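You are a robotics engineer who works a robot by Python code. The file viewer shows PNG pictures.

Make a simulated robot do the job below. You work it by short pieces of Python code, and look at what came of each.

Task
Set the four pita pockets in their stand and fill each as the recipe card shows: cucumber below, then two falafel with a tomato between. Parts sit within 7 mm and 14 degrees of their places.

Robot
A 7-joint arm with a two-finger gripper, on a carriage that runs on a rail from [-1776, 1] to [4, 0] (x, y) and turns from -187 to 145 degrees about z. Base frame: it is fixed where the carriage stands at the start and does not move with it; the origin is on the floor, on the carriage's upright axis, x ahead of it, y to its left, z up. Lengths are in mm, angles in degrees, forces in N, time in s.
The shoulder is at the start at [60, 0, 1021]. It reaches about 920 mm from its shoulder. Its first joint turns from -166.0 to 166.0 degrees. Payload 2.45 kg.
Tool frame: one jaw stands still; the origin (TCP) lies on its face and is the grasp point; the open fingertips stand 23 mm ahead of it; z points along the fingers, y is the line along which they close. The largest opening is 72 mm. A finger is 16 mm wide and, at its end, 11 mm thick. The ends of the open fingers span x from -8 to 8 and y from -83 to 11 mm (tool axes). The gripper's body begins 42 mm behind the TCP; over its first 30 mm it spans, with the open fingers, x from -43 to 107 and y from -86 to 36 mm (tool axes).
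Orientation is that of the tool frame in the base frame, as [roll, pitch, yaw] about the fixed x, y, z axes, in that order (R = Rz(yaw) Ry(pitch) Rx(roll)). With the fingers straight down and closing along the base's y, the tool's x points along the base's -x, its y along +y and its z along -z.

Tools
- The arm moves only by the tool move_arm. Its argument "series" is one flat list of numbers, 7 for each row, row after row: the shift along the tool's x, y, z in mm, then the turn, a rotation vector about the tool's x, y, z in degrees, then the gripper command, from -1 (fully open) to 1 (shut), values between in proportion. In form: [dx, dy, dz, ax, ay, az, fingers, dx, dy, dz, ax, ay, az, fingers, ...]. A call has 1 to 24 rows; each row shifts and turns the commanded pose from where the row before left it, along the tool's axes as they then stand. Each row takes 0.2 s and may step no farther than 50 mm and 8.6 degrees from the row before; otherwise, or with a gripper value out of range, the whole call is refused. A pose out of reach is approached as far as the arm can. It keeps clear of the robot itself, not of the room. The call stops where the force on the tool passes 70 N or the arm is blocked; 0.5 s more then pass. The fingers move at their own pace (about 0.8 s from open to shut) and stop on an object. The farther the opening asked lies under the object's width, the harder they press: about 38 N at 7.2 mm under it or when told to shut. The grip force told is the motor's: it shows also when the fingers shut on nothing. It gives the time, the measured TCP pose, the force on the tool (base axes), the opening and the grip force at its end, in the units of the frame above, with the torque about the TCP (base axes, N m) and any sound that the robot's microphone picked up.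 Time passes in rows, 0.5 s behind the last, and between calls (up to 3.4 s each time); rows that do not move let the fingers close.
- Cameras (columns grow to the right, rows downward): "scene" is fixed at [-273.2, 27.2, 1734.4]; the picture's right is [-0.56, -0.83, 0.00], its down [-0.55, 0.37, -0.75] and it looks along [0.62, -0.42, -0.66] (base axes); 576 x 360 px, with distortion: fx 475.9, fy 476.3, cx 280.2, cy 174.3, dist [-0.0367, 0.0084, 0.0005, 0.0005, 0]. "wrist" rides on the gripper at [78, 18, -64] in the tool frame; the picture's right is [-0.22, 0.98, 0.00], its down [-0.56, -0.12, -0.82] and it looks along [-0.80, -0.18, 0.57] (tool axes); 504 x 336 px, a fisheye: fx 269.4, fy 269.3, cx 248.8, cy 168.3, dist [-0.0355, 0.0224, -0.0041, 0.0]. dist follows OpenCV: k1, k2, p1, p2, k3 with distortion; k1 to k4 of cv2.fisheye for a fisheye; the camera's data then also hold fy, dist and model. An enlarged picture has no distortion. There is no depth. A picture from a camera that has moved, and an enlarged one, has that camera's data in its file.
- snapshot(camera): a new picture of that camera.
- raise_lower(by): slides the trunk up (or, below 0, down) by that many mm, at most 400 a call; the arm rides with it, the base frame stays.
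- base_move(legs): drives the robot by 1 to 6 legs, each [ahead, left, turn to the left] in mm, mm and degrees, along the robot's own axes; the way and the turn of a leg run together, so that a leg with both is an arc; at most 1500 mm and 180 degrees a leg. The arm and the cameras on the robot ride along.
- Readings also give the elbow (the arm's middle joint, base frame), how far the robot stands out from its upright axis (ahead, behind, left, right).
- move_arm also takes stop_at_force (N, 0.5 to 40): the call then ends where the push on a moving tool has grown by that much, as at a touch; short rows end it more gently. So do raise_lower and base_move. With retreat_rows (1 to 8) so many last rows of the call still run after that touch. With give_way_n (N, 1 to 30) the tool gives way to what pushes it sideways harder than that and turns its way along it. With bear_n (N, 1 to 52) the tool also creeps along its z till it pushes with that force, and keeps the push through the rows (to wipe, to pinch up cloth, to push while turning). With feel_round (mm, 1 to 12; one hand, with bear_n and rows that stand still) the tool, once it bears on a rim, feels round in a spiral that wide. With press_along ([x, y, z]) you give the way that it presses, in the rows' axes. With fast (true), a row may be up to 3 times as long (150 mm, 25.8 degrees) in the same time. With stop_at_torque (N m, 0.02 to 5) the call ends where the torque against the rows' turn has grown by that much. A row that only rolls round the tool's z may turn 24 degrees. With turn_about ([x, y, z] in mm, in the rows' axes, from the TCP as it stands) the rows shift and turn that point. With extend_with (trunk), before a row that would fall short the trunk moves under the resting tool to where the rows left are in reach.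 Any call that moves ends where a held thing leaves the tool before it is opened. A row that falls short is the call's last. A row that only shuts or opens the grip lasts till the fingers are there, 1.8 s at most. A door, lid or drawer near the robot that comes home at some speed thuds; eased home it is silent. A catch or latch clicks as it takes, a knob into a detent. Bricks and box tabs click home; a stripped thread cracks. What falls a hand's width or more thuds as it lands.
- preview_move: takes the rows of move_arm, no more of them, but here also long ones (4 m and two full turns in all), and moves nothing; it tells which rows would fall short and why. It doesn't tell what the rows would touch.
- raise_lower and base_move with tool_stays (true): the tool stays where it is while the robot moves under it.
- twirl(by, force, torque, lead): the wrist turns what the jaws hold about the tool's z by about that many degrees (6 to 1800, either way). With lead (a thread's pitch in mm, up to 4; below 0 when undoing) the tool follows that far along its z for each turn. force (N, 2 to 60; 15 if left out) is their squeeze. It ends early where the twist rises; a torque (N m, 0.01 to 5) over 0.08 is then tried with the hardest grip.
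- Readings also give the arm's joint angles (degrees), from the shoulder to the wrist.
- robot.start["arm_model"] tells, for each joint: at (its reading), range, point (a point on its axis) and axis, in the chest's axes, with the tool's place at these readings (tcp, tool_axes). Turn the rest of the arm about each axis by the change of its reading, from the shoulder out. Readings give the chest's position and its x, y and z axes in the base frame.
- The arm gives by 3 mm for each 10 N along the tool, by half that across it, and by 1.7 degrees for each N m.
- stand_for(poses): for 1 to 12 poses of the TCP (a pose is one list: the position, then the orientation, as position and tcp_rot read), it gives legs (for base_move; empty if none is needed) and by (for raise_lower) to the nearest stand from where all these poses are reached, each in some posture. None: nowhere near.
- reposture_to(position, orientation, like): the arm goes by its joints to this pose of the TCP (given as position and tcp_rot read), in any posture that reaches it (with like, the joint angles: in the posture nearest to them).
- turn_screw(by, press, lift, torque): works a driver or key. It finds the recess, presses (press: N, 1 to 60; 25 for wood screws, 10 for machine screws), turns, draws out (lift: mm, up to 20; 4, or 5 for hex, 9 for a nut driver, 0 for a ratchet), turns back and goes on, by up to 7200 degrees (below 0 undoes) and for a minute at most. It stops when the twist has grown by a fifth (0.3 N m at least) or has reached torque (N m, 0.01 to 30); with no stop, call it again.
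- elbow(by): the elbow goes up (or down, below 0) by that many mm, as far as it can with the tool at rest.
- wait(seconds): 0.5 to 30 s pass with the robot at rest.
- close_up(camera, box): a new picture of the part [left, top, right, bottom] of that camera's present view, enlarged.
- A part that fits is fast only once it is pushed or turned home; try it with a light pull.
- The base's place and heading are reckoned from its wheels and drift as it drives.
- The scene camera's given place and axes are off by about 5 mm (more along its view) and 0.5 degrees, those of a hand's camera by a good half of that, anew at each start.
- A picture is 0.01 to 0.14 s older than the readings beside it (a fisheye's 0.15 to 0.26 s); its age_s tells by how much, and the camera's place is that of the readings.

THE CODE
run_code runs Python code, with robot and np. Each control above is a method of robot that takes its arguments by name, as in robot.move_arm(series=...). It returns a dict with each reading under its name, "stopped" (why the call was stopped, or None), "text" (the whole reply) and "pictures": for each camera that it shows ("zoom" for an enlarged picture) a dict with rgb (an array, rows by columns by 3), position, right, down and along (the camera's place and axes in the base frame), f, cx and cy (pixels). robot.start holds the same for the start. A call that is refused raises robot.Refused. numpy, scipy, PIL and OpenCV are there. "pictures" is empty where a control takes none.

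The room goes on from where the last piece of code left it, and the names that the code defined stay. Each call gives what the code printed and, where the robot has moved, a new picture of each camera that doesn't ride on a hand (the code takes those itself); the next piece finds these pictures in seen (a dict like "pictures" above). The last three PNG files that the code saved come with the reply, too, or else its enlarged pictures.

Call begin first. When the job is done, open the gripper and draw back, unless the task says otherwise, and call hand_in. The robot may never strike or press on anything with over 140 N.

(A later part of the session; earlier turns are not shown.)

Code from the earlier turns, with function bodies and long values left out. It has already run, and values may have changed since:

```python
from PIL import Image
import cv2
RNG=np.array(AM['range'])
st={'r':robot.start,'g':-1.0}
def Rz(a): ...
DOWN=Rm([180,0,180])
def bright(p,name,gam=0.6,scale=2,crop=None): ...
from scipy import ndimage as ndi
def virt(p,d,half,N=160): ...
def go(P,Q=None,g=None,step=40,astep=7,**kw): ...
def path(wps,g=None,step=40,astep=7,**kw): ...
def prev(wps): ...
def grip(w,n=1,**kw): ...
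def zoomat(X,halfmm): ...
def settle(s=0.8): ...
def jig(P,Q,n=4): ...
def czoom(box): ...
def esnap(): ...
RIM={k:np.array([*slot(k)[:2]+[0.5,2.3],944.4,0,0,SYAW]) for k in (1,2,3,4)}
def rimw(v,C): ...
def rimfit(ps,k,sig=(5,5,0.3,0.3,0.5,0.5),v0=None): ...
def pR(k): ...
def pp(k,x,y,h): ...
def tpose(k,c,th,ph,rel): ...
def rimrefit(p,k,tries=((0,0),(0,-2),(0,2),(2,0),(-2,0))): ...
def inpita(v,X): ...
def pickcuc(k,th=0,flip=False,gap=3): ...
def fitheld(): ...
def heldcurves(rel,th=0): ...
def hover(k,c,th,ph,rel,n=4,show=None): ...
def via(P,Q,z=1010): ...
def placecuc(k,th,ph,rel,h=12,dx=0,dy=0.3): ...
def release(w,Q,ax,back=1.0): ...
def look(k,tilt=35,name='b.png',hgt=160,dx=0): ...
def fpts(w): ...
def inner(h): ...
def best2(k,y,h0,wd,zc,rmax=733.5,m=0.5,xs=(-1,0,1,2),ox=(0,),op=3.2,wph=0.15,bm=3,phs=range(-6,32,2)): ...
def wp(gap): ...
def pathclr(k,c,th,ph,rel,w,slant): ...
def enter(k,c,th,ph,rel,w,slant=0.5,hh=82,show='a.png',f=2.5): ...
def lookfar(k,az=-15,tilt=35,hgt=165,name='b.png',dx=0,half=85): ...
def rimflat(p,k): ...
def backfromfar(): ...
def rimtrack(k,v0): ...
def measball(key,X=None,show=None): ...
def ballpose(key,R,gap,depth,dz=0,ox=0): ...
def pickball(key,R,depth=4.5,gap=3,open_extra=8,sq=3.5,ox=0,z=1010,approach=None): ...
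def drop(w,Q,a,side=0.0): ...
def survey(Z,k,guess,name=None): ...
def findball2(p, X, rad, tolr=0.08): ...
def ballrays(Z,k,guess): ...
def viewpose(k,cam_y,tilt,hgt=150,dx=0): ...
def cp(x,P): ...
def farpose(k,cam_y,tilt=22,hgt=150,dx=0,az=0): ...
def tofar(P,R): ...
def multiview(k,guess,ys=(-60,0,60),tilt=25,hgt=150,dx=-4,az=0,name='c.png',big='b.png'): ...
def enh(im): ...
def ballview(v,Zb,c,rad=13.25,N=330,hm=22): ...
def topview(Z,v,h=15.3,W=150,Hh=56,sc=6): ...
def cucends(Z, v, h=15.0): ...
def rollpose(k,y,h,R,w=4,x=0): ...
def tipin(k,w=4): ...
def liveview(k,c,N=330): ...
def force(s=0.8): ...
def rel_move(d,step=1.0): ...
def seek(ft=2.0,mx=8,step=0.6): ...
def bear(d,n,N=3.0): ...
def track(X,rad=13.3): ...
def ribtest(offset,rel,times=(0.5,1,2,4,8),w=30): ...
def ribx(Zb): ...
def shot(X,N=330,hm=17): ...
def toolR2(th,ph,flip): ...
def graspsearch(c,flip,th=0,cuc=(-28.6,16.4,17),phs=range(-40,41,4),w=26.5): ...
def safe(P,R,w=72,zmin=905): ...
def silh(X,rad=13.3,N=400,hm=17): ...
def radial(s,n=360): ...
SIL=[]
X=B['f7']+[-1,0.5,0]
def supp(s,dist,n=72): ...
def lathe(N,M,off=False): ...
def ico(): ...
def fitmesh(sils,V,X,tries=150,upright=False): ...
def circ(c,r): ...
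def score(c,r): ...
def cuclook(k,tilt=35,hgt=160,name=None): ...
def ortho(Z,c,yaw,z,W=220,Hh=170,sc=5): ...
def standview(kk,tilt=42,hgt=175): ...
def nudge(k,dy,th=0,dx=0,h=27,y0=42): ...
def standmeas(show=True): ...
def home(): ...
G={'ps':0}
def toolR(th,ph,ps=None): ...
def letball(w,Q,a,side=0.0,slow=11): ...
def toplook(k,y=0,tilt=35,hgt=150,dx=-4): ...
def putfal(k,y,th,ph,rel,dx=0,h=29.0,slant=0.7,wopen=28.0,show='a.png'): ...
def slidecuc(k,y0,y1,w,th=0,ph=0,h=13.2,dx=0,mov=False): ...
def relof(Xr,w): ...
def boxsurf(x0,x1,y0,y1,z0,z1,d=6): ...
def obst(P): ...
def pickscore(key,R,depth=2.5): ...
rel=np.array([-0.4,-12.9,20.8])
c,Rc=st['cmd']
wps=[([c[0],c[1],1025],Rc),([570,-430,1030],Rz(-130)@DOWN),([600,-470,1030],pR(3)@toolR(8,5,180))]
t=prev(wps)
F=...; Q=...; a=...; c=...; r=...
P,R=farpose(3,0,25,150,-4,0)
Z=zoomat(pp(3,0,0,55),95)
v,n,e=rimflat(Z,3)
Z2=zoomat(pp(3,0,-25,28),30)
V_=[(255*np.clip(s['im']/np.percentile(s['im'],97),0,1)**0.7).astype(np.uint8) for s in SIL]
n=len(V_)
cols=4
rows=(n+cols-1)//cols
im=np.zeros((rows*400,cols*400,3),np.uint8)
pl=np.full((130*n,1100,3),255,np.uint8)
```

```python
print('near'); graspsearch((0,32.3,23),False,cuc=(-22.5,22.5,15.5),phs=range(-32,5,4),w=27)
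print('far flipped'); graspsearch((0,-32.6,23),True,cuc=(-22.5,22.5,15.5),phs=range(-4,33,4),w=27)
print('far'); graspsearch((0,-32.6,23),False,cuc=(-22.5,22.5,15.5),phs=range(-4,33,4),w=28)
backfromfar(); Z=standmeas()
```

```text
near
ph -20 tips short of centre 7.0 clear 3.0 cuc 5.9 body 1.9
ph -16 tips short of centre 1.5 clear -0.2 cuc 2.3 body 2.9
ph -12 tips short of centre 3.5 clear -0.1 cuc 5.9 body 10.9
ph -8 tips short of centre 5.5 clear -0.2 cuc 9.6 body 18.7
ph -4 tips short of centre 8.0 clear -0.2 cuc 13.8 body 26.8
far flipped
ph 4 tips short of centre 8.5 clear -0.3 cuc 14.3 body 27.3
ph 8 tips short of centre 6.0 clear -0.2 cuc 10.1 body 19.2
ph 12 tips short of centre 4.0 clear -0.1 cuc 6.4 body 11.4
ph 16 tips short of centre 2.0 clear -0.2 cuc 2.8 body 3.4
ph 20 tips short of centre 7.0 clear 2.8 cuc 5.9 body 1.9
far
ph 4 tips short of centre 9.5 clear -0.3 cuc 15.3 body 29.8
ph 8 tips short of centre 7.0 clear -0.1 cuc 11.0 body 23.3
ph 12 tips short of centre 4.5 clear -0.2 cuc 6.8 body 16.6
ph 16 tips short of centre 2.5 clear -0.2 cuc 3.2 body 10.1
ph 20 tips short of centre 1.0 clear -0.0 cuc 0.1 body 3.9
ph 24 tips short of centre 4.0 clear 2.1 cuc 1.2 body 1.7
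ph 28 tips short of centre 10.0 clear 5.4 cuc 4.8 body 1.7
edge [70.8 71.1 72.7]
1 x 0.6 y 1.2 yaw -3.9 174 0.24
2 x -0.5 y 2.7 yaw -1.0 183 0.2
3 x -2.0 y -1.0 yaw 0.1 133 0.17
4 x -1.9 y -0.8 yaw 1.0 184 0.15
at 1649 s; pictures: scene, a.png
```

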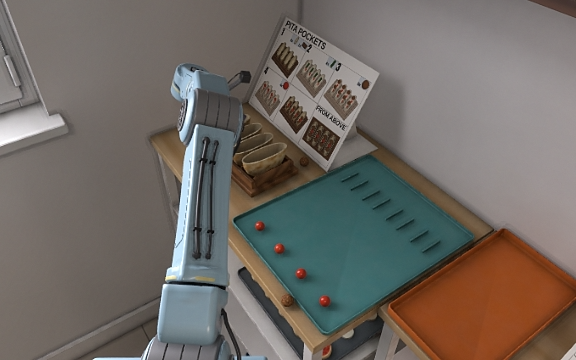

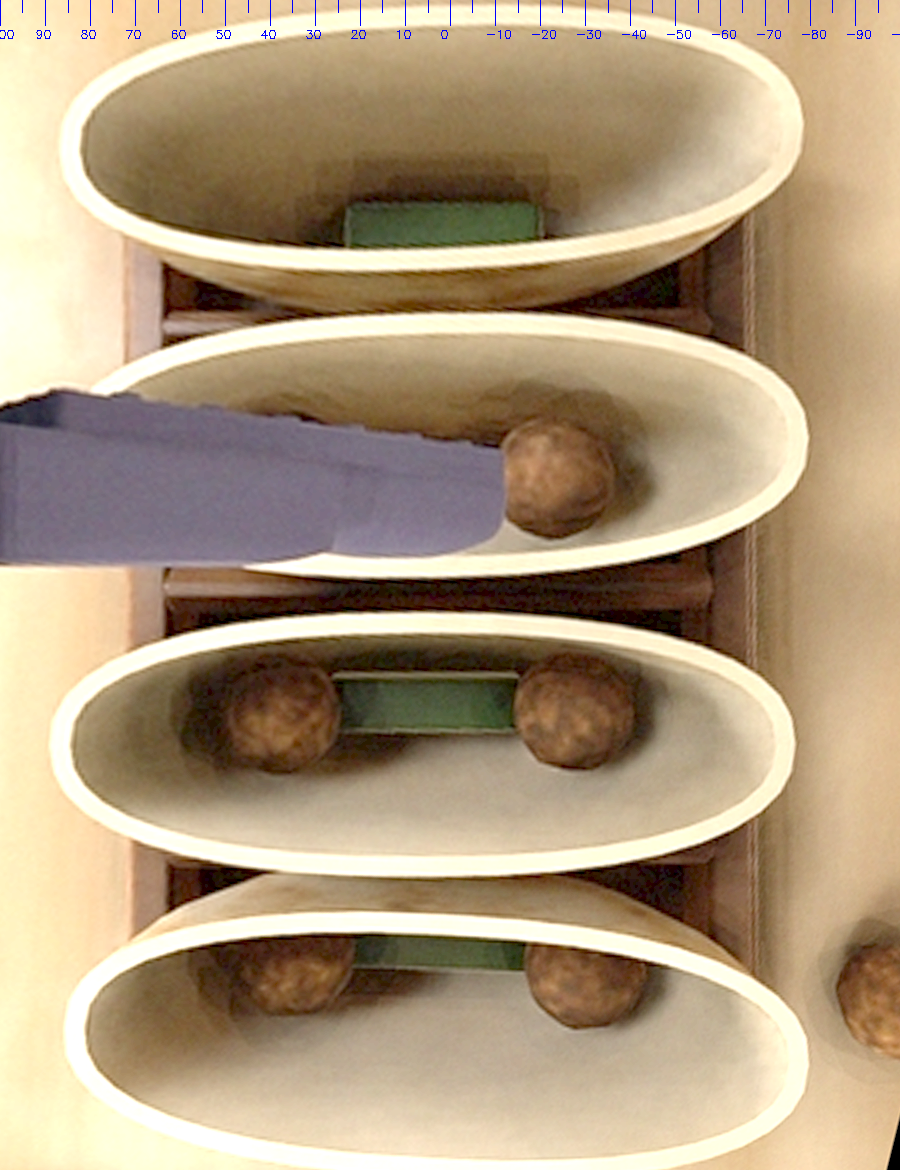

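```python
home(); grip(28,3,quiet=True); w=settle(0.6)['width']; print(w)
rel=np.array([0,-13.8,25.9])
r,Pf,Q,a=enter(1,(0,32.3,23.0),0,-14,rel,w,slant=0.7,hh=86,show=None)
print(force(),inpita(RIM[1],st['cmd'][0]+Q@rel))
r=grip(20.5,3); print(force())
Y1=pR(1)[:,1]; c=st['cmd'][0].copy()
go(c+[0,0,4]-Y1*2.5,Q,step=1,quiet=True); go(c+[0,0,25]-Y1*14,Q,step=4,quiet=True); r=settle(0.8); print(r['width'],r['grasp_force'],r['mean force'])
W=esnap(); bright(W,'a.png',0.5)
```

```text
28.0
clear [-0.1  1.9  3.5  5.6  7.3 10.7 15. ]
rim 1 [ 557.1 -481.   946.1   -0.5    1.6    0.3] 156 0.14 moved [ 0.1 -0.6  0.5]
!! stopped in row 9: the force on the tool changed by as much as was asked; th
cmd [ 556.4 -441.8  933.9] read [556.8, -440.6, 934.1] F [-0.4, -0.4, 1.1] M [0.0, -0.01, 0.0] w 28.0 gf 0.1 q4 56.9
[0.1 0.  0.4] [ 0.6 32.4 23.6]
cmd [ 556.4 -441.8  933.9] read [556.7, -441.1, 934.2] F [-0.9, -0.6, 2.2] M [-0.05, 0.03, 0.0] w 23.0 gf 13.1 q4 56.9
[ 0.2 -1.2  2.5]
!! stopped in row 3: the held thing left the tool; the commanded pose is now t
cmd [ 556.3 -445.9  941.5] read [556.3, -445.9, 941.5] F [0.1, -0.6, -0.3] M [-0.01, 0.0, 0.01] w 20.5 gf 0.1 q4 55.7
20.7 0.2 [0.18, -0.24, -0.28]
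at 1675 s; pictures: scene, a.png
```

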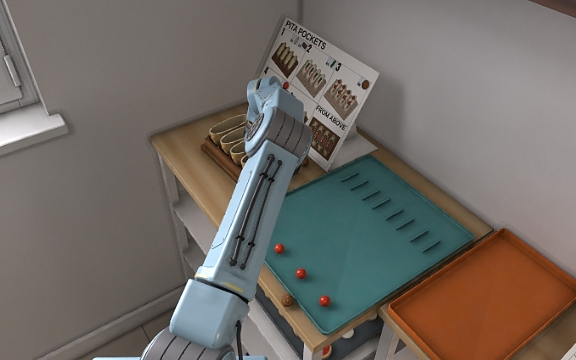

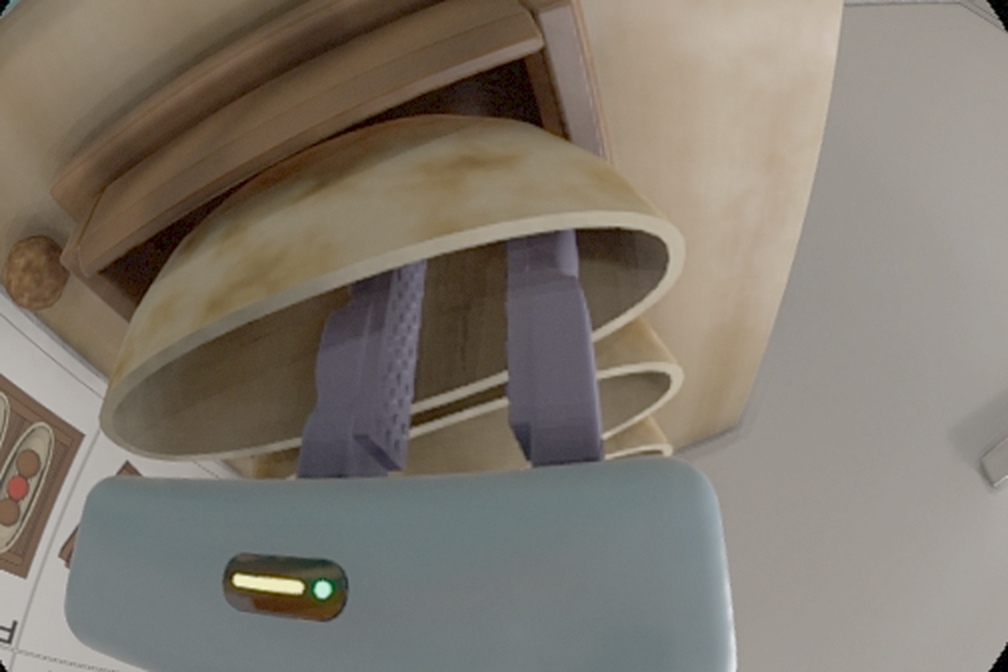

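```python
c=st['cmd'][0].copy(); go(c+a*8,Q,step=4,quiet=True); go(c+a*65,Q,step=12,quiet=True); settle(0.5)
v,Z=toplook(1,y=0,tilt=45,hgt=165,dx=6); Z2=zoomat(pp(1,0,0,22),60)
Image.fromarray(topview(Z2,v,h=22.8,W=120,sc=8)).save('a.png')
```

```text
1 rim [ 556.4 -477.6  945.8    0.    -0.    -0.3] 151 0.18 cam [ 11.8  -2.4 228.7]
at 1685 s; pictures: scene, a.png
```

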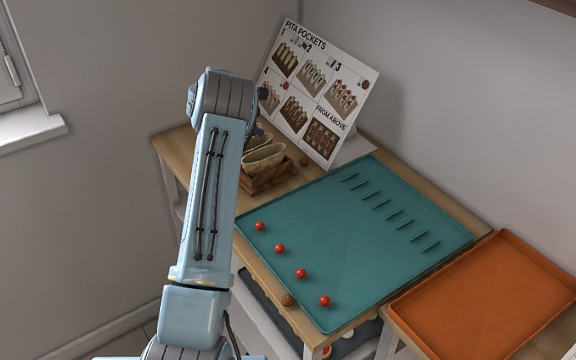

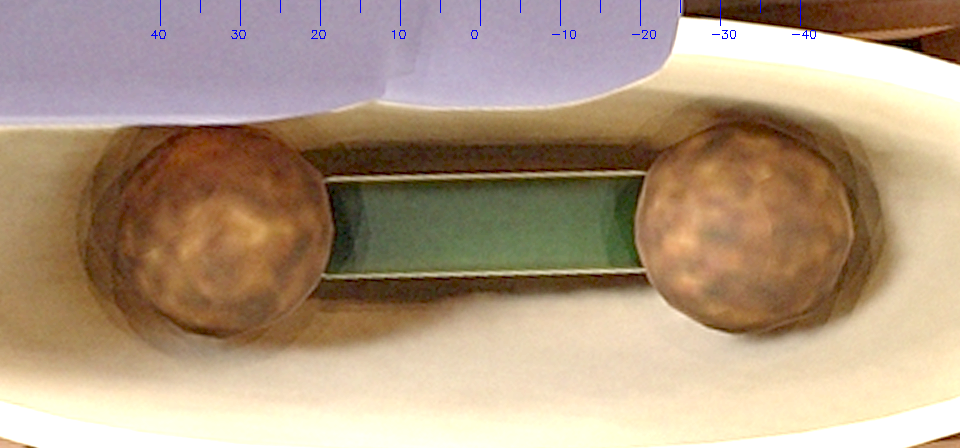

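```python
RIM[1][[0,1,5]]=[556.6,-478.6,-0.2]
def liftout(k,s,y,ph,zc,th=0,ps=0,cw=21.0,hb=23.0,w0=28,off=13.6,to=17.5):
    G['ps']=ps
    try:
        grip(w0,3,quiet=True); w=settle(0.6)['width']
        outer_fixed=(s>0)==(ps==0)
        rel=np.array([0,-off if outer_fixed else -(w-off),zc])
        r,Pf,Q,a=enter(k,(0,s*y,hb),th,ph,rel,w,slant=0.7,hh=86,show=None)
    finally: G['ps']=0
    F=force(); c_=inpita(RIM[k],st['cmd'][0]+Q@rel); print('in',F,c_)
    Y=pR(k)[:,1]*s; c=st['cmd'][0].copy()
    r=grip(cw,1); 
    d=y-to
    r=path([(c-Y*1.5+[0,0,3.5],Q),(c-Y*6+[0,0,6.3],Q),(c-Y*d+[0,0,6.6],Q)],step=10)
    return r,Q,a,rel
home()
r,Q,a,rel=liftout(1,1,31.9,-16.5,24.6)
print(force(),st['r']['width'],st['r']['grasp_force'],inpita(RIM[1],st['cmd'][0]+Q@rel))
```

```text
clear [ 0.2  2.1  3.9  6.2  8.  11.  14.1]
rim 1 [ 556.5 -478.1  946.2   -0.5    1.7   -0.2] 156 0.14 moved [-0.1  0.5  0.2]
!! stopped in row 9: the force on the tool changed by as much as was asked; th
cmd [ 556.  -440.9  935.3] read [557.0, -440.2, 935.4] F [-0.2, -1.3, 0.7] M [0.0, -0.02, 0.02] w 28.1 gf 0.0 q4 55.6
in [ 0.2 -0.6  0.4] [ 0.5 31.5 25.8]
cmd [ 556.  -440.9  935.3] read [557.5, -440.2, 935.7] F [-0.2, 0.0, 0.4] M [0.01, 0.01, -0.01] w 24.1 gf 14.9 q4 54.9
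cmd [ 555.9 -455.3  941.9] read [555.9, -455.0, 940.3] F [0.0, 0.0, 0.8] M [0.0, 0.01, 0.0] w 24.1 gf 14.7 q4 50.8
[ 0.2 -0.1 -0.3] 24.1 14.5 [ 0.3 17.  32.3]
at 1708 s; pictures: scene, 2612_zoom.png
```

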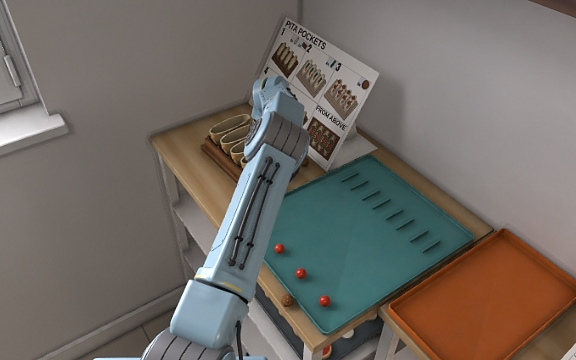

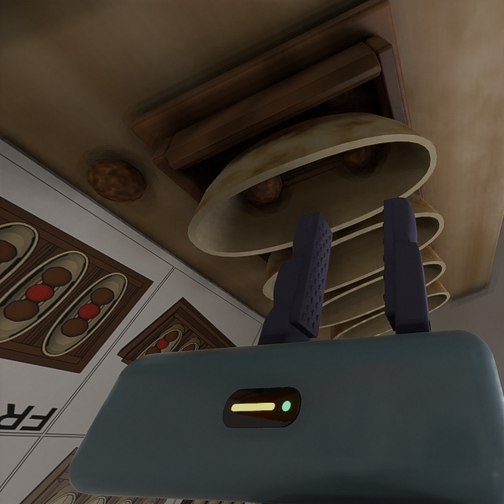

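```python
seek(1.0,3,0.4)
letball(29.5,Q,a,side=0.8,slow=6)
def pview(k,h=28.2,name='a.png',dx=6):
    v,Z=toplook(k,y=0,tilt=45,hgt=165,dx=dx); Z2=zoomat(pp(k,0,0,25),60)
    im=topview(Z2,v,h=h,W=120,sc=8)
    for x in (-10,-5,0,5,10): cv2.line(im,(0,int((28-x)*8)),(20 if x else 40,int((28-x)*8)),(0,0,255),1)
    if name: Image.fromarray(im).save(name)
    return v,Z2,im
v,Z2,im=pview(1)
```

```text
seek 3.2 [-0.  -0.2  0.2]
1 rim [ 556.4 -477.1  946.1    0.    -0.    -0.1] 147 0.18 cam [ 11.3  -0.2 228.5]
at 1729 s; pictures: scene, a.png
```

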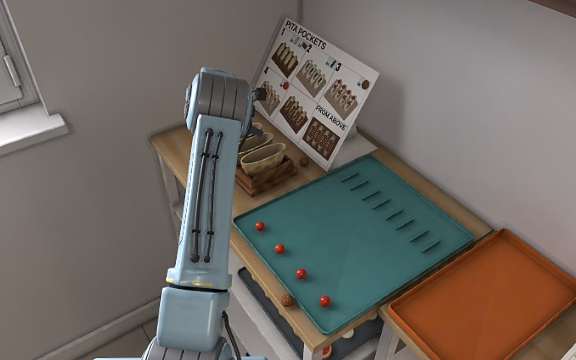

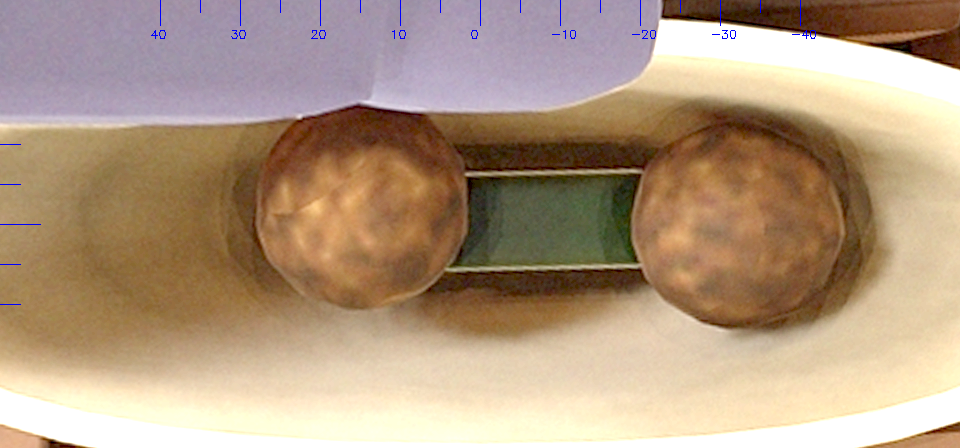

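```python
RIM[1][[0,1,5]]=[556.5,-477.9,-0.1]
def handshot(rel,half=26,N=420):
    p,R=st['cmd']; X=p+R@np.array(rel); Zb=zoomat(X,half+6)
    # fixed view in the hand's frame
    o=np.array(Zb['position']); im,_=virt(Zb,X-o,half/np.linalg.norm(X-o),N)
    return (255*np.clip(im/max(np.percentile(im,85),1),0,1)**0.6).astype(np.uint8)
home(); grip(32,3,quiet=True); w=settle(0.6)['width']
rel=np.array([-2.5,-15.6,22.0])
r,Pf,Q,a=enter(1,(2.5,14.7,28.2),-9,-5,rel,w,slant=0.7,hh=86,show=None)
print(force()); V=[handshot([-2.5,-13,22])]
go(Pf-Q[:,1]*2.0,Q,step=1,quiet=True); force(); V.append(handshot([-2.5,-13,22]))
r=grip(22.3,3); print(force()); V.append(handshot([-2.5,-13,22]))
Image.fromarray(np.hstack(V)).save('a.png'); bright(esnap(),'b.png',0.5)
```

```text
clear [ 3.9  4.2  4.6  5.4  6.1  7.4 12.9]
rim 1 [ 557.8 -478.4  946.3   -0.4    2.1   -0. ] 171 0.11 moved [ 1.3 -0.5  0. ]
cmd [ 560.6 -450.2  933.8] read [560.4, -449.3, 933.3] F [0.8, 0.4, 0.1] M [0.0, -0.02, -0.01] w 31.9 gf 0.1 q4 51.8
[-0.1  0.1  0.1]
cmd [ 560.6 -452.2  933.6] read [561.4, -451.6, 933.8] F [0.6, 0.2, 0.1] M [0.04, 0.0, 0.01] w 25.1 gf 14.5 q4 51.3
[-0.2  0.2 -0.1]
at 1752 s; pictures: scene, a.png, b.png
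```

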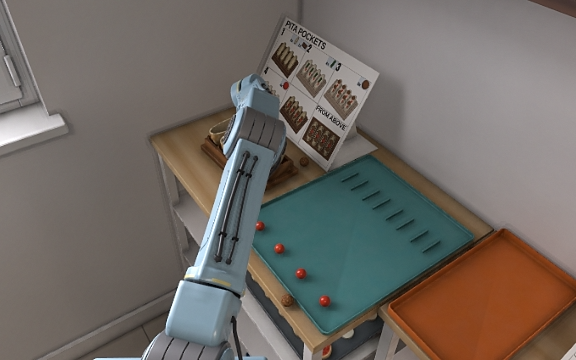

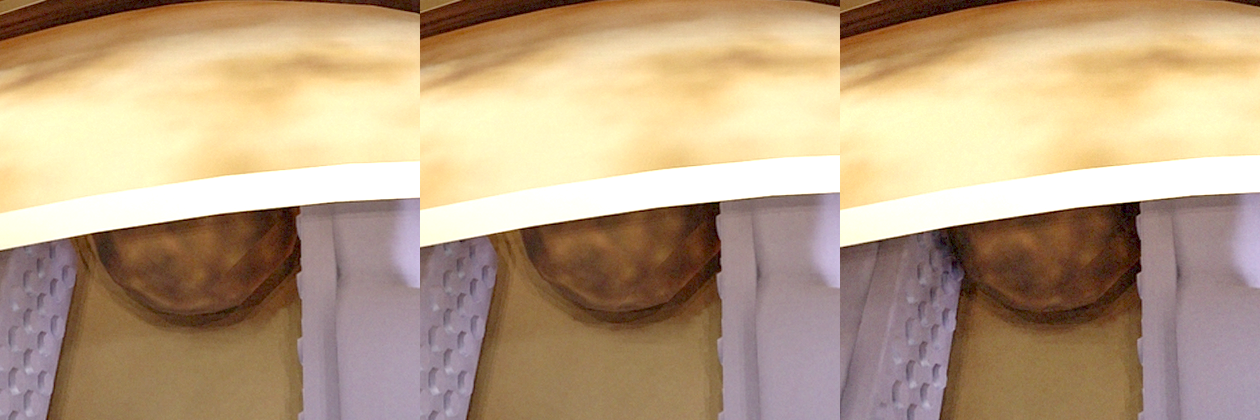

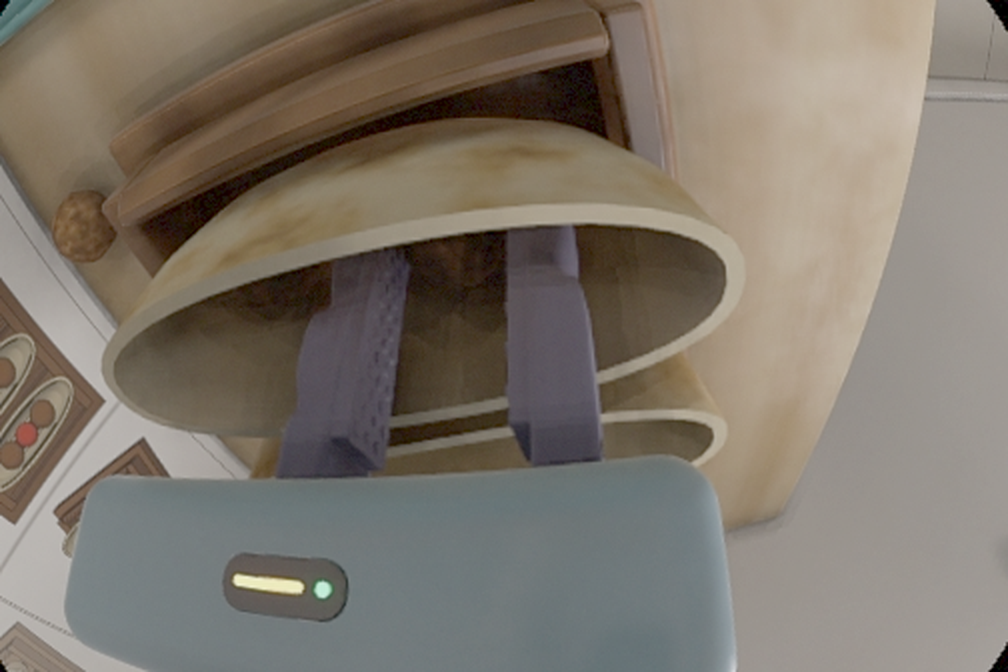

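```python
def rt(k,rel):
    Z=czoom([60,20,400,336]); bst=None
    for d in ((0,0),(0,1.5),(1.5,0),(-1.5,0)):
        v,n,e=rimfit([Z],k,v0=RIM[k]+[d[0],d[1],0,0,0,0],sig=(5,8,2,2,1,3))
        if bst is None or n/(e+0.1)>bst[1]/(bst[2]+0.1): bst=(v,n,e)
    v,n,e=bst; p,R=st['cmd']; v2=v.copy(); v2[3:5]=0
    c=inpita(v2,p+R@np.array(rel)); print('  rim',v,n,round(e,2),'ball',c); return v,c
rel=np.array([-2.5,-12.9,22.0])
v,c=rt(1,rel); c0=inpita(RIM[1],st['cmd'][0]+Q@rel); print(c0)
go(st['cmd'][0]+[0,0,1.5],Q,step=1,quiet=True)
P,Q=tpose(1,(1.5,22,29.8),-6,-5,rel); go(P,Q,step=2,astep=1,quiet=True); print(force()); v,c=rt(1,rel)
for x in (1.5,2.3,3.0,3.6):
    P,Q=tpose(1,(x,25,29.3),-6,-5,rel); go(P,Q,step=1,quiet=True); print(x,force()); v,c=rt(1,rel)
Image.fromarray(handshot(rel)).save('a.png')
```

```text
rim [ 556.2 -478.4  946.     0.1    1.4    0.1] 133 0.1 ball [ 3.5 15.3 28.5]
[ 3.1 15.5 28.4]
[0.4 0.1 0.2]
  rim [ 555.9 -478.   946.3    0.1    1.     0.3] 129 0.09 ball [ 2.8 21.5 29.7]
1.5 [-0.1 -0.4 -0.2]
  rim [ 556.5 -477.9  946.2    0.1    1.1    0.4] 130 0.09 ball [ 2.3 24.4 29.3]
2.3 [ 0.2 -0.1 -0.3]
  rim [ 556.5 -477.3  946.2    0.1    1.     0.3] 131 0.09 ball [ 3.  23.8 29.3]
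3.0 [-0.1 -0.1 -0. ]
  rim [ 557.2 -477.4  946.2    0.2    1.     0.4] 130 0.09 ball [ 3.1 23.9 29.2]
3.6 [-0.6 -0.2  0.2]
  rim [ 556.7 -477.5  946.1    0.2    1.2    0.1] 134 0.1 ball [ 4.1 24.  29.3]
at 1760 s; pictures: scene, a.png
```

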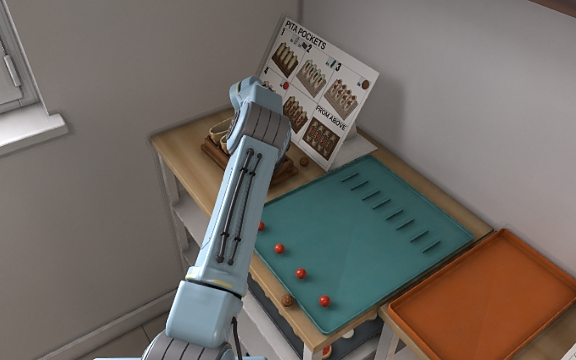

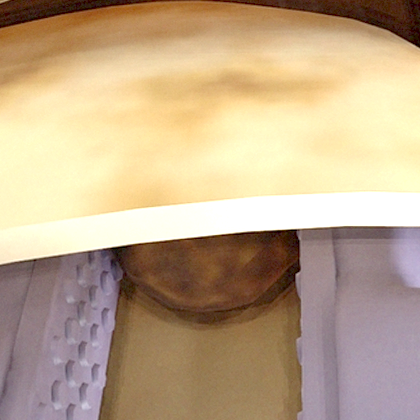

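```python
X1=pR(1)[:,0]; Y1=pR(1)[:,1]
rel_move(Y1*1.0); force(); v,c=rt(1,rel)
for i in range(3):
    rel_move(X1*0.5); force(); v,c=rt(1,rel)
```

```text
rim [ 557.1 -477.   946.3    0.4    1.9    0.2] 133 0.1 ball [ 3.7 24.5 29.2]
  rim [ 557.6 -477.4  946.3    0.3    1.8    0.2] 132 0.11 ball [ 3.7 24.9 29.2]
  rim [ 558.1 -477.3  946.2    0.3    1.8    0.2] 132 0.09 ball [ 3.7 24.8 29.2]
  rim [ 558.7 -477.3  946.2    0.3    1.8    0.2] 132 0.08 ball [ 3.7 24.8 29.2]
at 1765 s; pictures: scene, 2715_zoom.png, 2718_zoom.png, 2721_zoom.png
```

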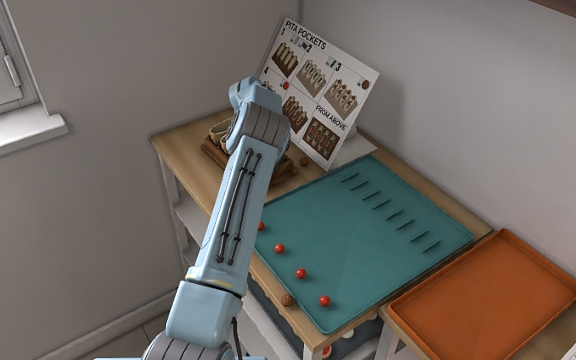

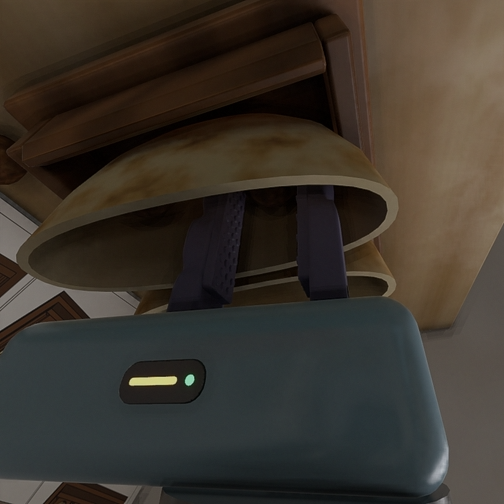

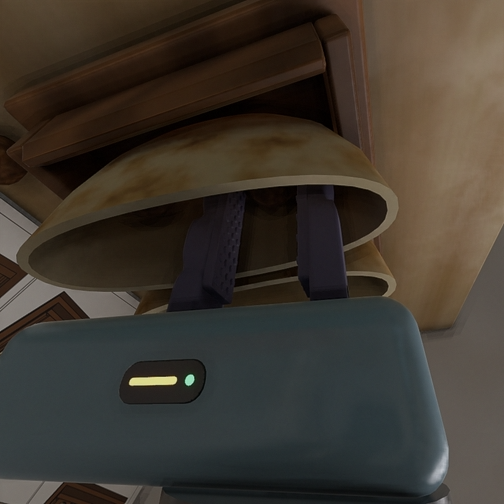

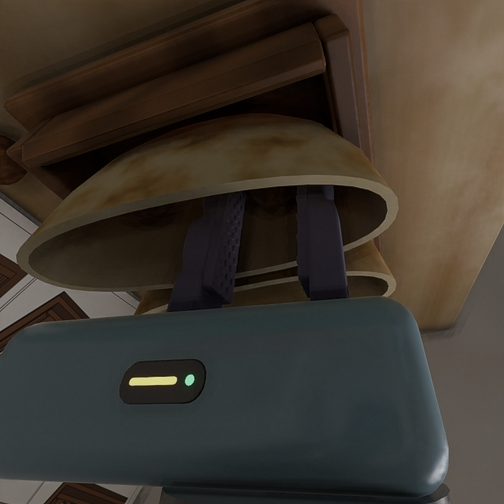

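```python
def gshot(): return czoom([60,20,400,336])
def shift(Za,Zb,box):
    x0,y0,x1,y1=box; f=lambda Z: ndi.gaussian_filter(np.log(Z['rgb'].astype(np.float32).sum(2)+20),1.0)[y0:y1,x0:x1]
    A,B_=f(Za),f(Zb); Wp=np.eye(2,3,dtype=np.float32)
    _,Wp=cv2.findTransformECC(A,B_,Wp,cv2.MOTION_TRANSLATION,(3,60,1e-5)); return Wp[:,2].round(2)
Za=gshot(); print(Za['rgb'].shape,st['r']['position'])
for i in range(2):
    rel_move(X1*0.5); force(); Zb=gshot(); print(st['r']['position'],'stand',shift(Za,Zb,(150,10,390,100)),'rim',shift(Za,Zb,(100,165,380,188))); Za=Zb
v,c=rt(1,rel); Image.fromarray(handshot(rel)).save('a.png')
```

```text
(504, 504, 3) [561.7, -442.1, 934.2]
[561.9, -442.3, 934.4] stand [ 0.1 -0.3] rim [-1.2  1. ]
Traceback (most recent call last):
  File "code148", line 8, in <module>
    rel_move(X1*0.5); force(); Zb=gshot(); print(st['r']['position'],'stand',shift(Za,Zb,(150,10,390,100)),'rim',shift(Za,Zb,(100,165,380,188))); Za=Zb
                                                                                                                 ~~~~~^^^^^^^^^^^^^^^^^^^^^^^^^
  File "code148", line 5, in shift
    _,Wp=cv2.findTransformECC(A,B_,Wp,cv2.MOTION_TRANSLATION,(3,60,1e-5)); return Wp[:,2].round(2)
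         ~~~~~~~~~~~~~~~~~~~~^^^^^^^^^^^^^^^^^^^^^^^^^^^^^^^^^^^^^^^^^^^^
cv2.error: OpenCV(4.12.0) /io/opencv/modules/video/src/ecc.cpp:574: error: (-7:Iterations do not converge) NaN encountered. in function 'findTransformECC'
at 1767 s; pictures: scene, 2723_zoom.png, 2726_zoom.png, 2729_zoom.png
```

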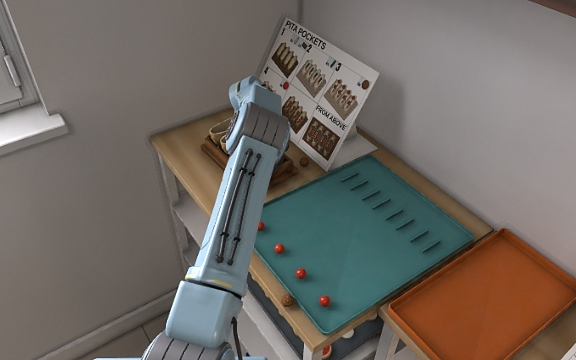

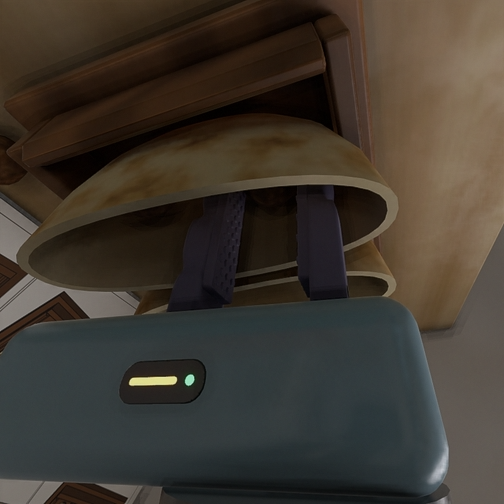

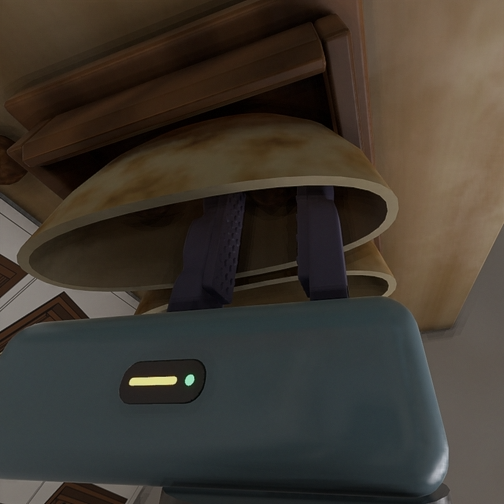

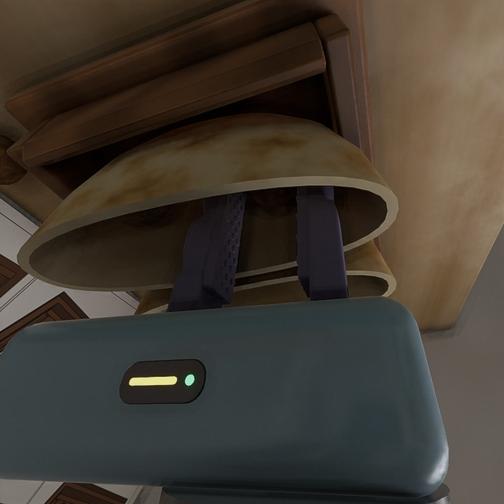

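```python
def rt(k,rel,quiet=False):
    Z=czoom([20,20,400,336]); bst=None
    for d in ((0,0),(0,1.5),(1.5,0),(-1.5,0)):
        v,n,e=rimfit([Z],k,v0=RIM[k]*[1,1,1,0,0,1]+[d[0],d[1],0,0,0,0],sig=(8,8,5,8,8,6))
        if bst is None or n/(e+0.1)>bst[1]/(bst[2]+0.1): bst=(v,n,e)
    v,n,e=bst; p,R=st['cmd']; v2=v.copy(); v2[3:5]=0
    c=inpita(v2,p+R@np.array(rel))
    if not quiet: print('  rim',v,n,round(e,2),'ball',c,'read',st['r']['position'])
    return v,c
print(force(2.0)); v,c=rt(1,rel); print(st['cmd'][0])
for i in range(4):
    rel_move(-X1*0.7); force(); v,c=rt(1,rel)
Image.fromarray(handshot(rel)).save('a.png')
```

```text
[-6.7  1.4  0.6]
  rim [ 560.  -477.3  946.     0.3    2.2    0. ] 131 0.11 ball [ 3.2 24.8 29.4] read [562.0, -442.3, 934.5]
[ 563.  -441.6  934.6]
  rim [ 559.3 -477.4  946.1    0.4    2.4    0.1] 130 0.1 ball [ 3.3 24.9 29.3] read [562.0, -442.3, 934.5]
  rim [ 558.7 -477.3  946.1    0.4    2.4   -0. ] 130 0.1 ball [ 3.1 24.9 29.4] read [561.9, -442.3, 934.5]
  rim [ 558.  -477.4  946.1    0.3    2.5   -0.1] 130 0.09 ball [ 3.1 24.9 29.4] read [561.8, -442.1, 934.4]
  rim [ 557.2 -477.2  945.9    0.1    2.1   -0.4] 131 0.09 ball [ 3.1 24.7 29.6] read [561.8, -442.2, 934.5]
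at 1774 s; pictures: scene, a.png
```

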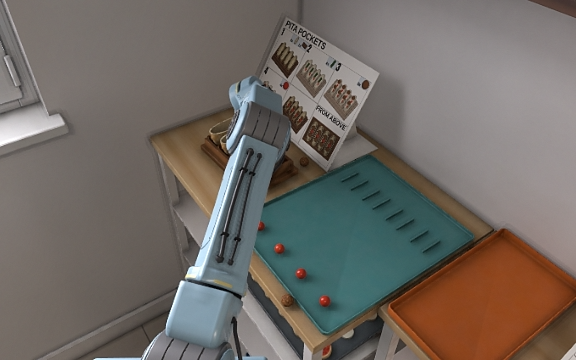

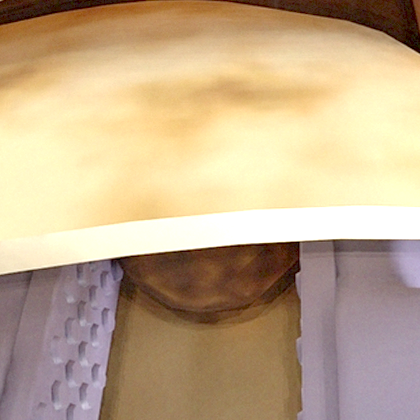

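```python
F=force(1.5); print(F)
while F[0]<-0.45:
    rel_move(-X1*0.25); F=force(1.5); print(F)
v,c=rt(1,rel)
for i in range(6):
    rel_move([0,0,-0.4]); F=force(1.5); print(F); v,c=rt(1,rel)
    if F[2]>0.5: break
Image.fromarray(handshot(rel)).save('a.png')
```

```text
[-0.4  0.2  0.2]
  rim [ 557.1 -477.1  945.8    0.1    1.9   -0.5] 132 0.1 ball [ 3.2 24.7 29.7] read [561.8, -442.2, 934.5]
[-0.2  0.2 -0.1]
  rim [ 557.  -477.2  945.5    0.2    1.9   -0.3] 134 0.1 ball [ 3.4 24.7 29.6] read [561.7, -442.2, 934.5]
[-0.3 -0.2  0.4]
  rim [ 557.2 -477.1  945.9    0.1    2.1   -0.1] 130 0.1 ball [ 3.2 24.6 28.7] read [561.6, -442.3, 933.6]
[-0.3 -0.1  0.2]
  rim [ 557.1 -477.1  945.5    0.2    2.    -0. ] 132 0.1 ball [ 3.3 24.6 28.7] read [562.1, -441.8, 933.5]
[-0.2 -0.1  0.4]
  rim [ 556.4 -477.3  945.4    0.2    1.1   -0.3] 130 0.12 ball [ 3.9 24.9 28.4] read [561.7, -441.6, 933.2]
[-0.1  0.2  1.7]
  rim [ 556.5 -477.3  945.2    0.1    0.9   -0.4] 129 0.09 ball [ 3.7 24.8 28.3] read [560.9, -442.6, 932.7]
at 1785 s; pictures: scene, a.png
```

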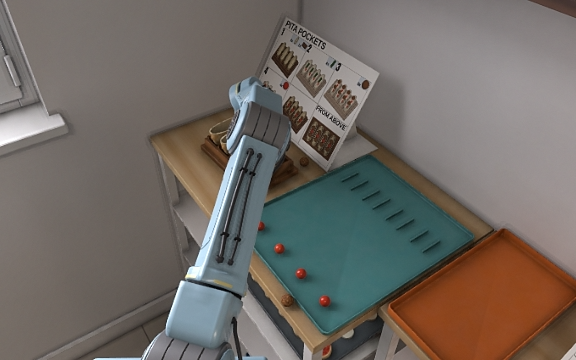

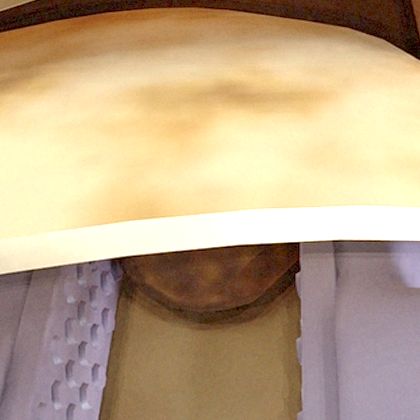

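```python
rel_move([0,0,0.35]); print(force(1.2)); V=[handshot(rel)]
grip(30,3,quiet=True); print(force(1.2)); V.append(handshot(rel)); rt(1,rel)
rel_move(Y1*1.5+[0,0,1.0]); print(force(1.2)); V.append(handshot(rel)); rt(1,rel)
Image.fromarray(np.hstack(V)).save('a.png')
```

```text
[-0.2  0.1  0.6]
[ 0.2 -0.  -0.1]
  rim [ 556.5 -477.3  945.3   -0.     0.8   -0.6] 131 0.11 ball [ 3.7 24.9 28.5] read [560.9, -442.6, 932.9]
[-0.2 -0.2 -0.1]
  rim [ 555.8 -476.6  946.5    0.3    1.5   -1.1] 129 0.1 ball [ 4.2 25.7 28.3] read [562.1, -439.6, 933.5]
at 1791 s; pictures: scene, a.png
```

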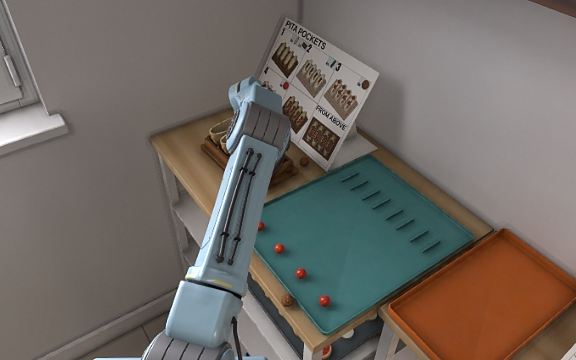

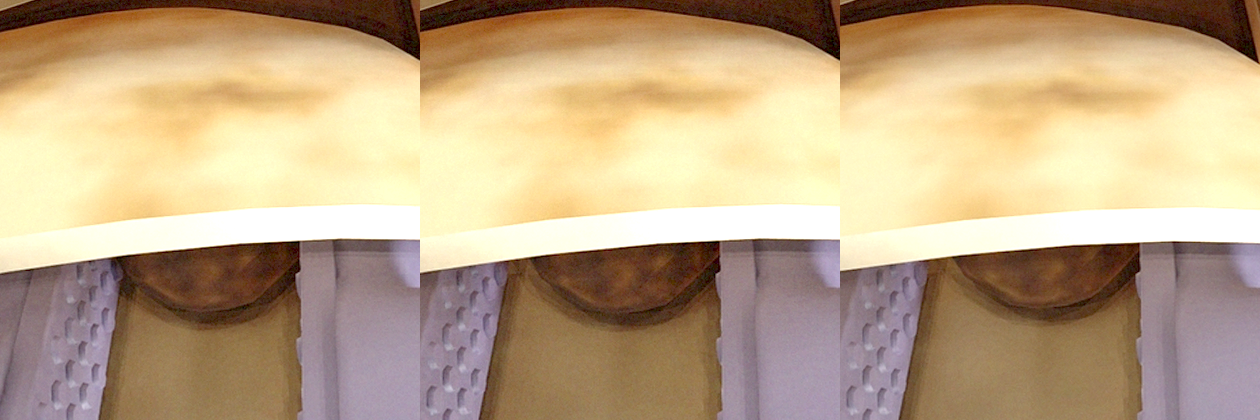

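```python
V=[]
rel_move([0,0,3.0],1); print(force(1.0)); V.append(handshot(rel)); rt(1,rel)
rel_move(Y1*1.0+[0,0,0.5]); print(force(1.0)); V.append(handshot(rel)); rt(1,rel)
def ballat(k,v,c,N=420,half=26):
    # view centred on a point of the pita, with the ball's outline drawn there
    X=v[:3]+Rz(v[5])@(np.array(c,float)-[0,0,64]); Zb=zoomat(X,half+6); o=np.array(Zb['position'])
    im,_=virt(Zb,X-o,half/np.linalg.norm(X-o),N); im=(255*np.clip(im/max(np.percentile(im,80),1),0,1)**0.55).astype(np.uint8)
    for t in np.linspace(0,2*np.pi,36,endpoint=False): cv2.circle(im,(int(round((N-1)/2*(1+13.2/half*np.cos(t)))),int(round((N-1)/2*(1+13.2/half*np.sin(t))))),1,(0,255,255),-1)
    return im
v,c=rt(1,rel,True); V.append(ballat(1,v,(3.7,24.9,28.3)))
Image.fromarray(np.hstack(V)).save('a.png')
```

```text
[ 0.3 -0.   0.1]
  rim [ 556.1 -477.   945.7    0.2    1.2   -1.4] 128 0.09 ball [ 3.7 26.2 32.1] read [560.2, -439.6, 936.7]
[-0.3 -0.1 -0.1]
  rim [ 555.6 -476.9  946.2    0.3    1.4   -1.5] 131 0.09 ball [ 4.1 27.1 32.1] read [560.4, -440.2, 937.3]
at 1794 s; pictures: scene, a.png
```

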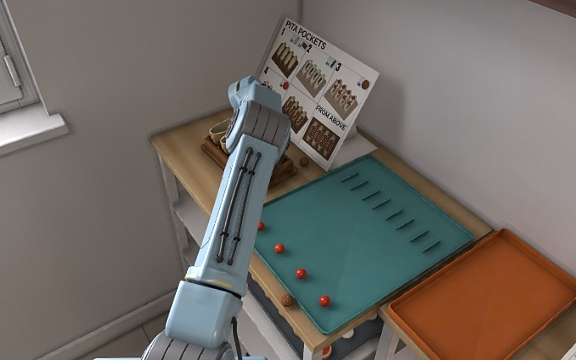

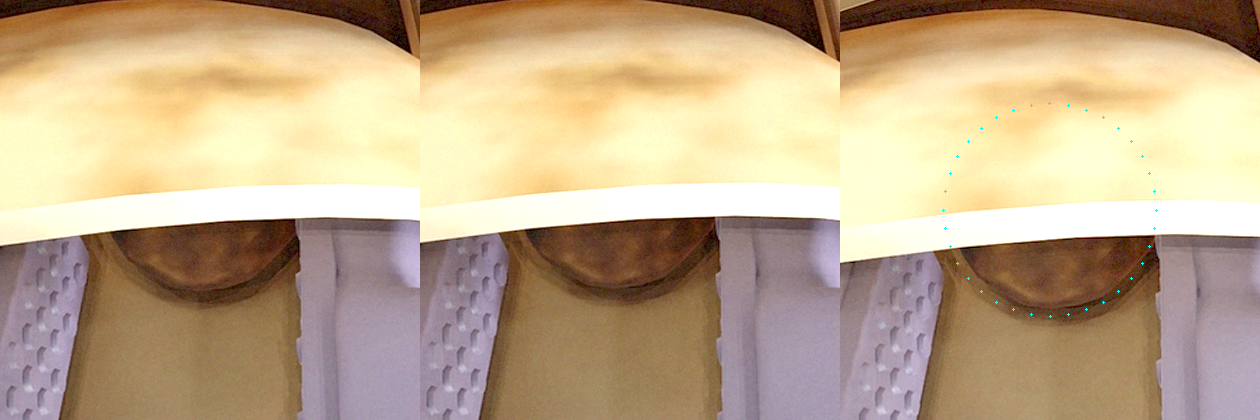

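```python
c=st['cmd'][0].copy(); Q=st['cmd'][1]
go(c+[0,0,10],Q,step=1.5,quiet=True); go(c+[0,0,22],Q,step=5,quiet=True); go(c+[0,0,65],Q,step=12,quiet=True); settle(0.5)
RIM[1][[0,1,5]]=[556.5,-477.2,-1.4]
v,Z2,im=pview(1)
```

```text
1 rim [ 556.  -477.5  945.8    0.    -0.    -2. ] 150 0.17 cam [ 12.4   1.3 228.9]
at 1806 s; pictures: scene, a.png
```

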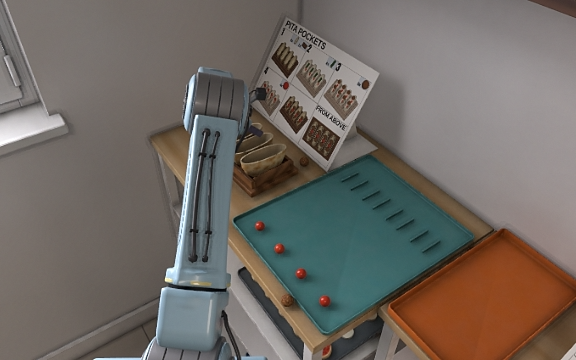

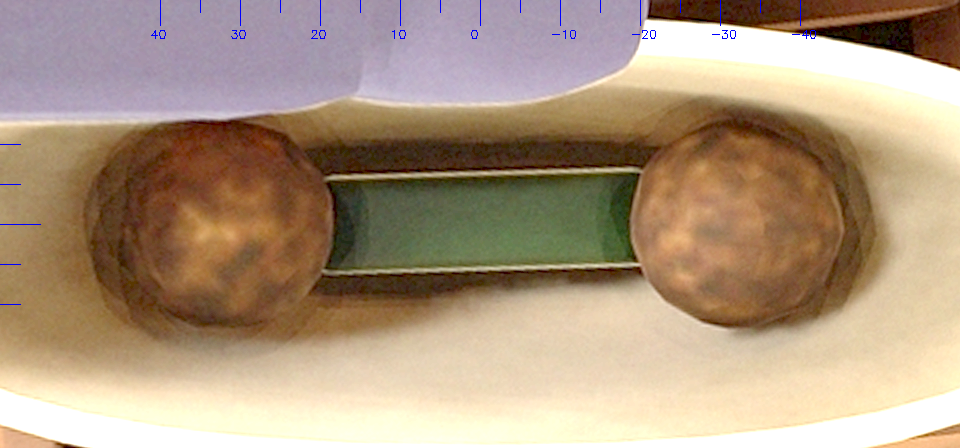

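```python
home()
out,Zs=multiview(3,[('f',32.7,22.8),('f',-24.9,27.5)],ys=(-55,0,55),tilt=30,hgt=150,dx=2)
backfromfar()
```

```text
view -55 rim [ 664.5 -474.1  944.7    0.    -0.     4.6] 173 0.21
  view 0 rim [ 664.8 -474.3  945.5   -0.    -0.     4.6] 173 0.16
  view 55 rim [ 665.9 -473.7  945.1    0.    -0.     4.5] 132 0.25
pita 3 f [-1.4 32.3 22.8] [0.2, 0.3, 0.2]
pita 3 f [ -0.  -31.9  26.1] [1.0, 0.2, 1.0]
at 1832 s; pictures: scene, c.png, b.png
```

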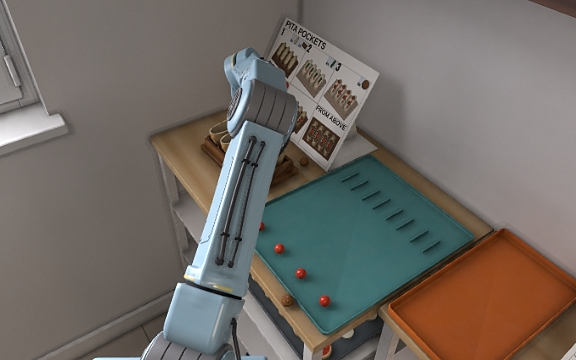

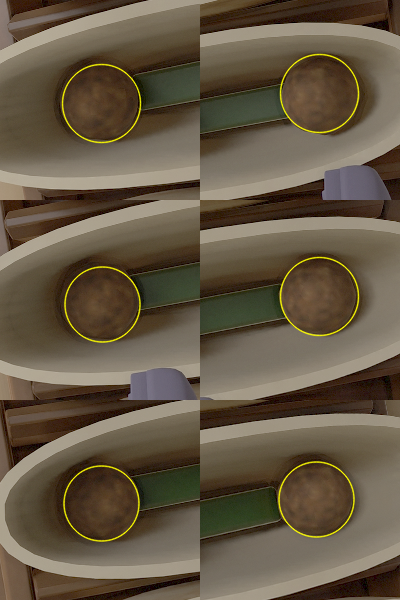

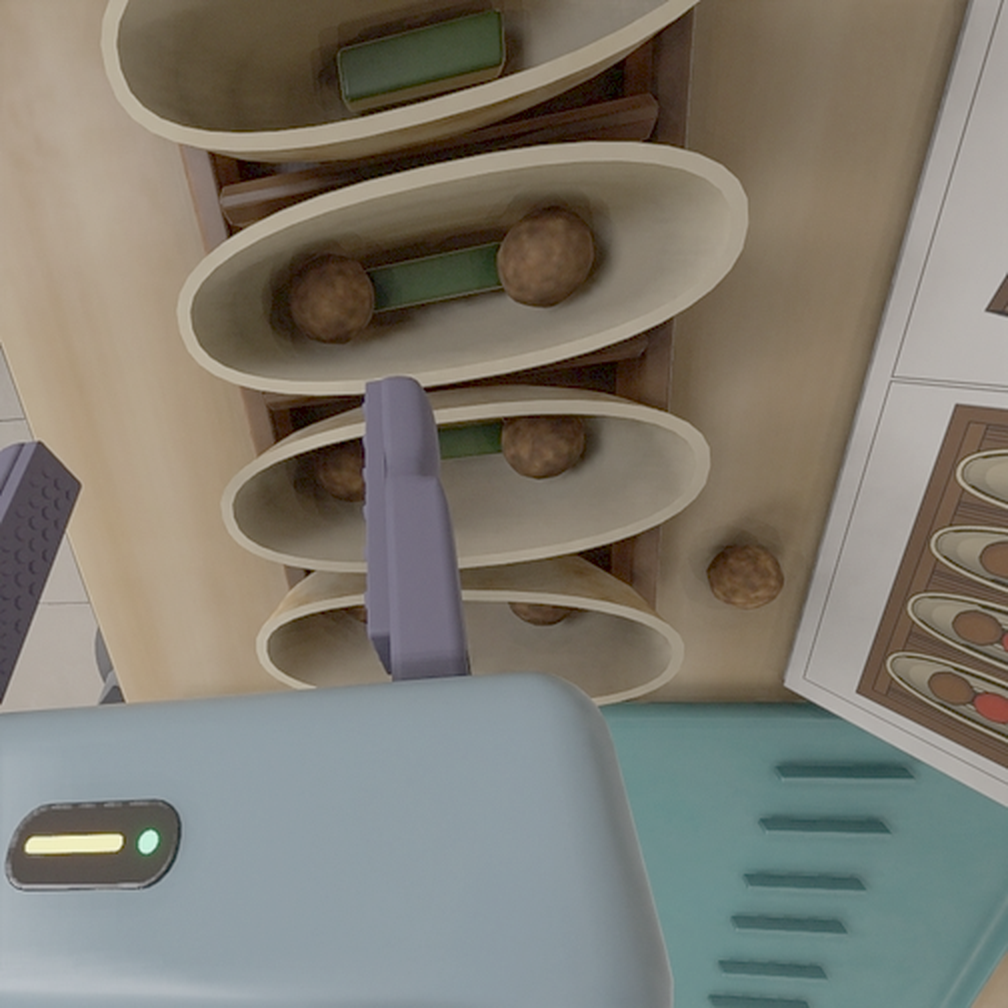

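```python
print(RNG)
R=toolR(0,0,-90); P=ballpose('f6',R,3,2.5); c,Rc=st['cmd']
print(prev([([400,-400,1020],Rz(-45)@DOWN),([P[0],P[1],1010],R),(P,R)]))
R=toolR(0,0,-90); print(pickscore('f6',R))
```

```text
[[-164.  164.]
 [ -84.  118.]
 [-147.  147.]
 [   2.  147.]
 [-164.  164.]
 [-164.  164.]
 [-172.  172.]]
every row is in reach
({'pita': np.float64(321.0408072048127), 'stand': np.float64(298.6915612124652), 'card': 99, 'floor': np.float64(11.590104608108732)}, {'pita': np.float64(276.00806538658554), 'stand': np.float64(259.5494161412648), 'card': 99, 'floor': np.float64(60.59010460810873)})
at 1832 s; pictures: scene
```

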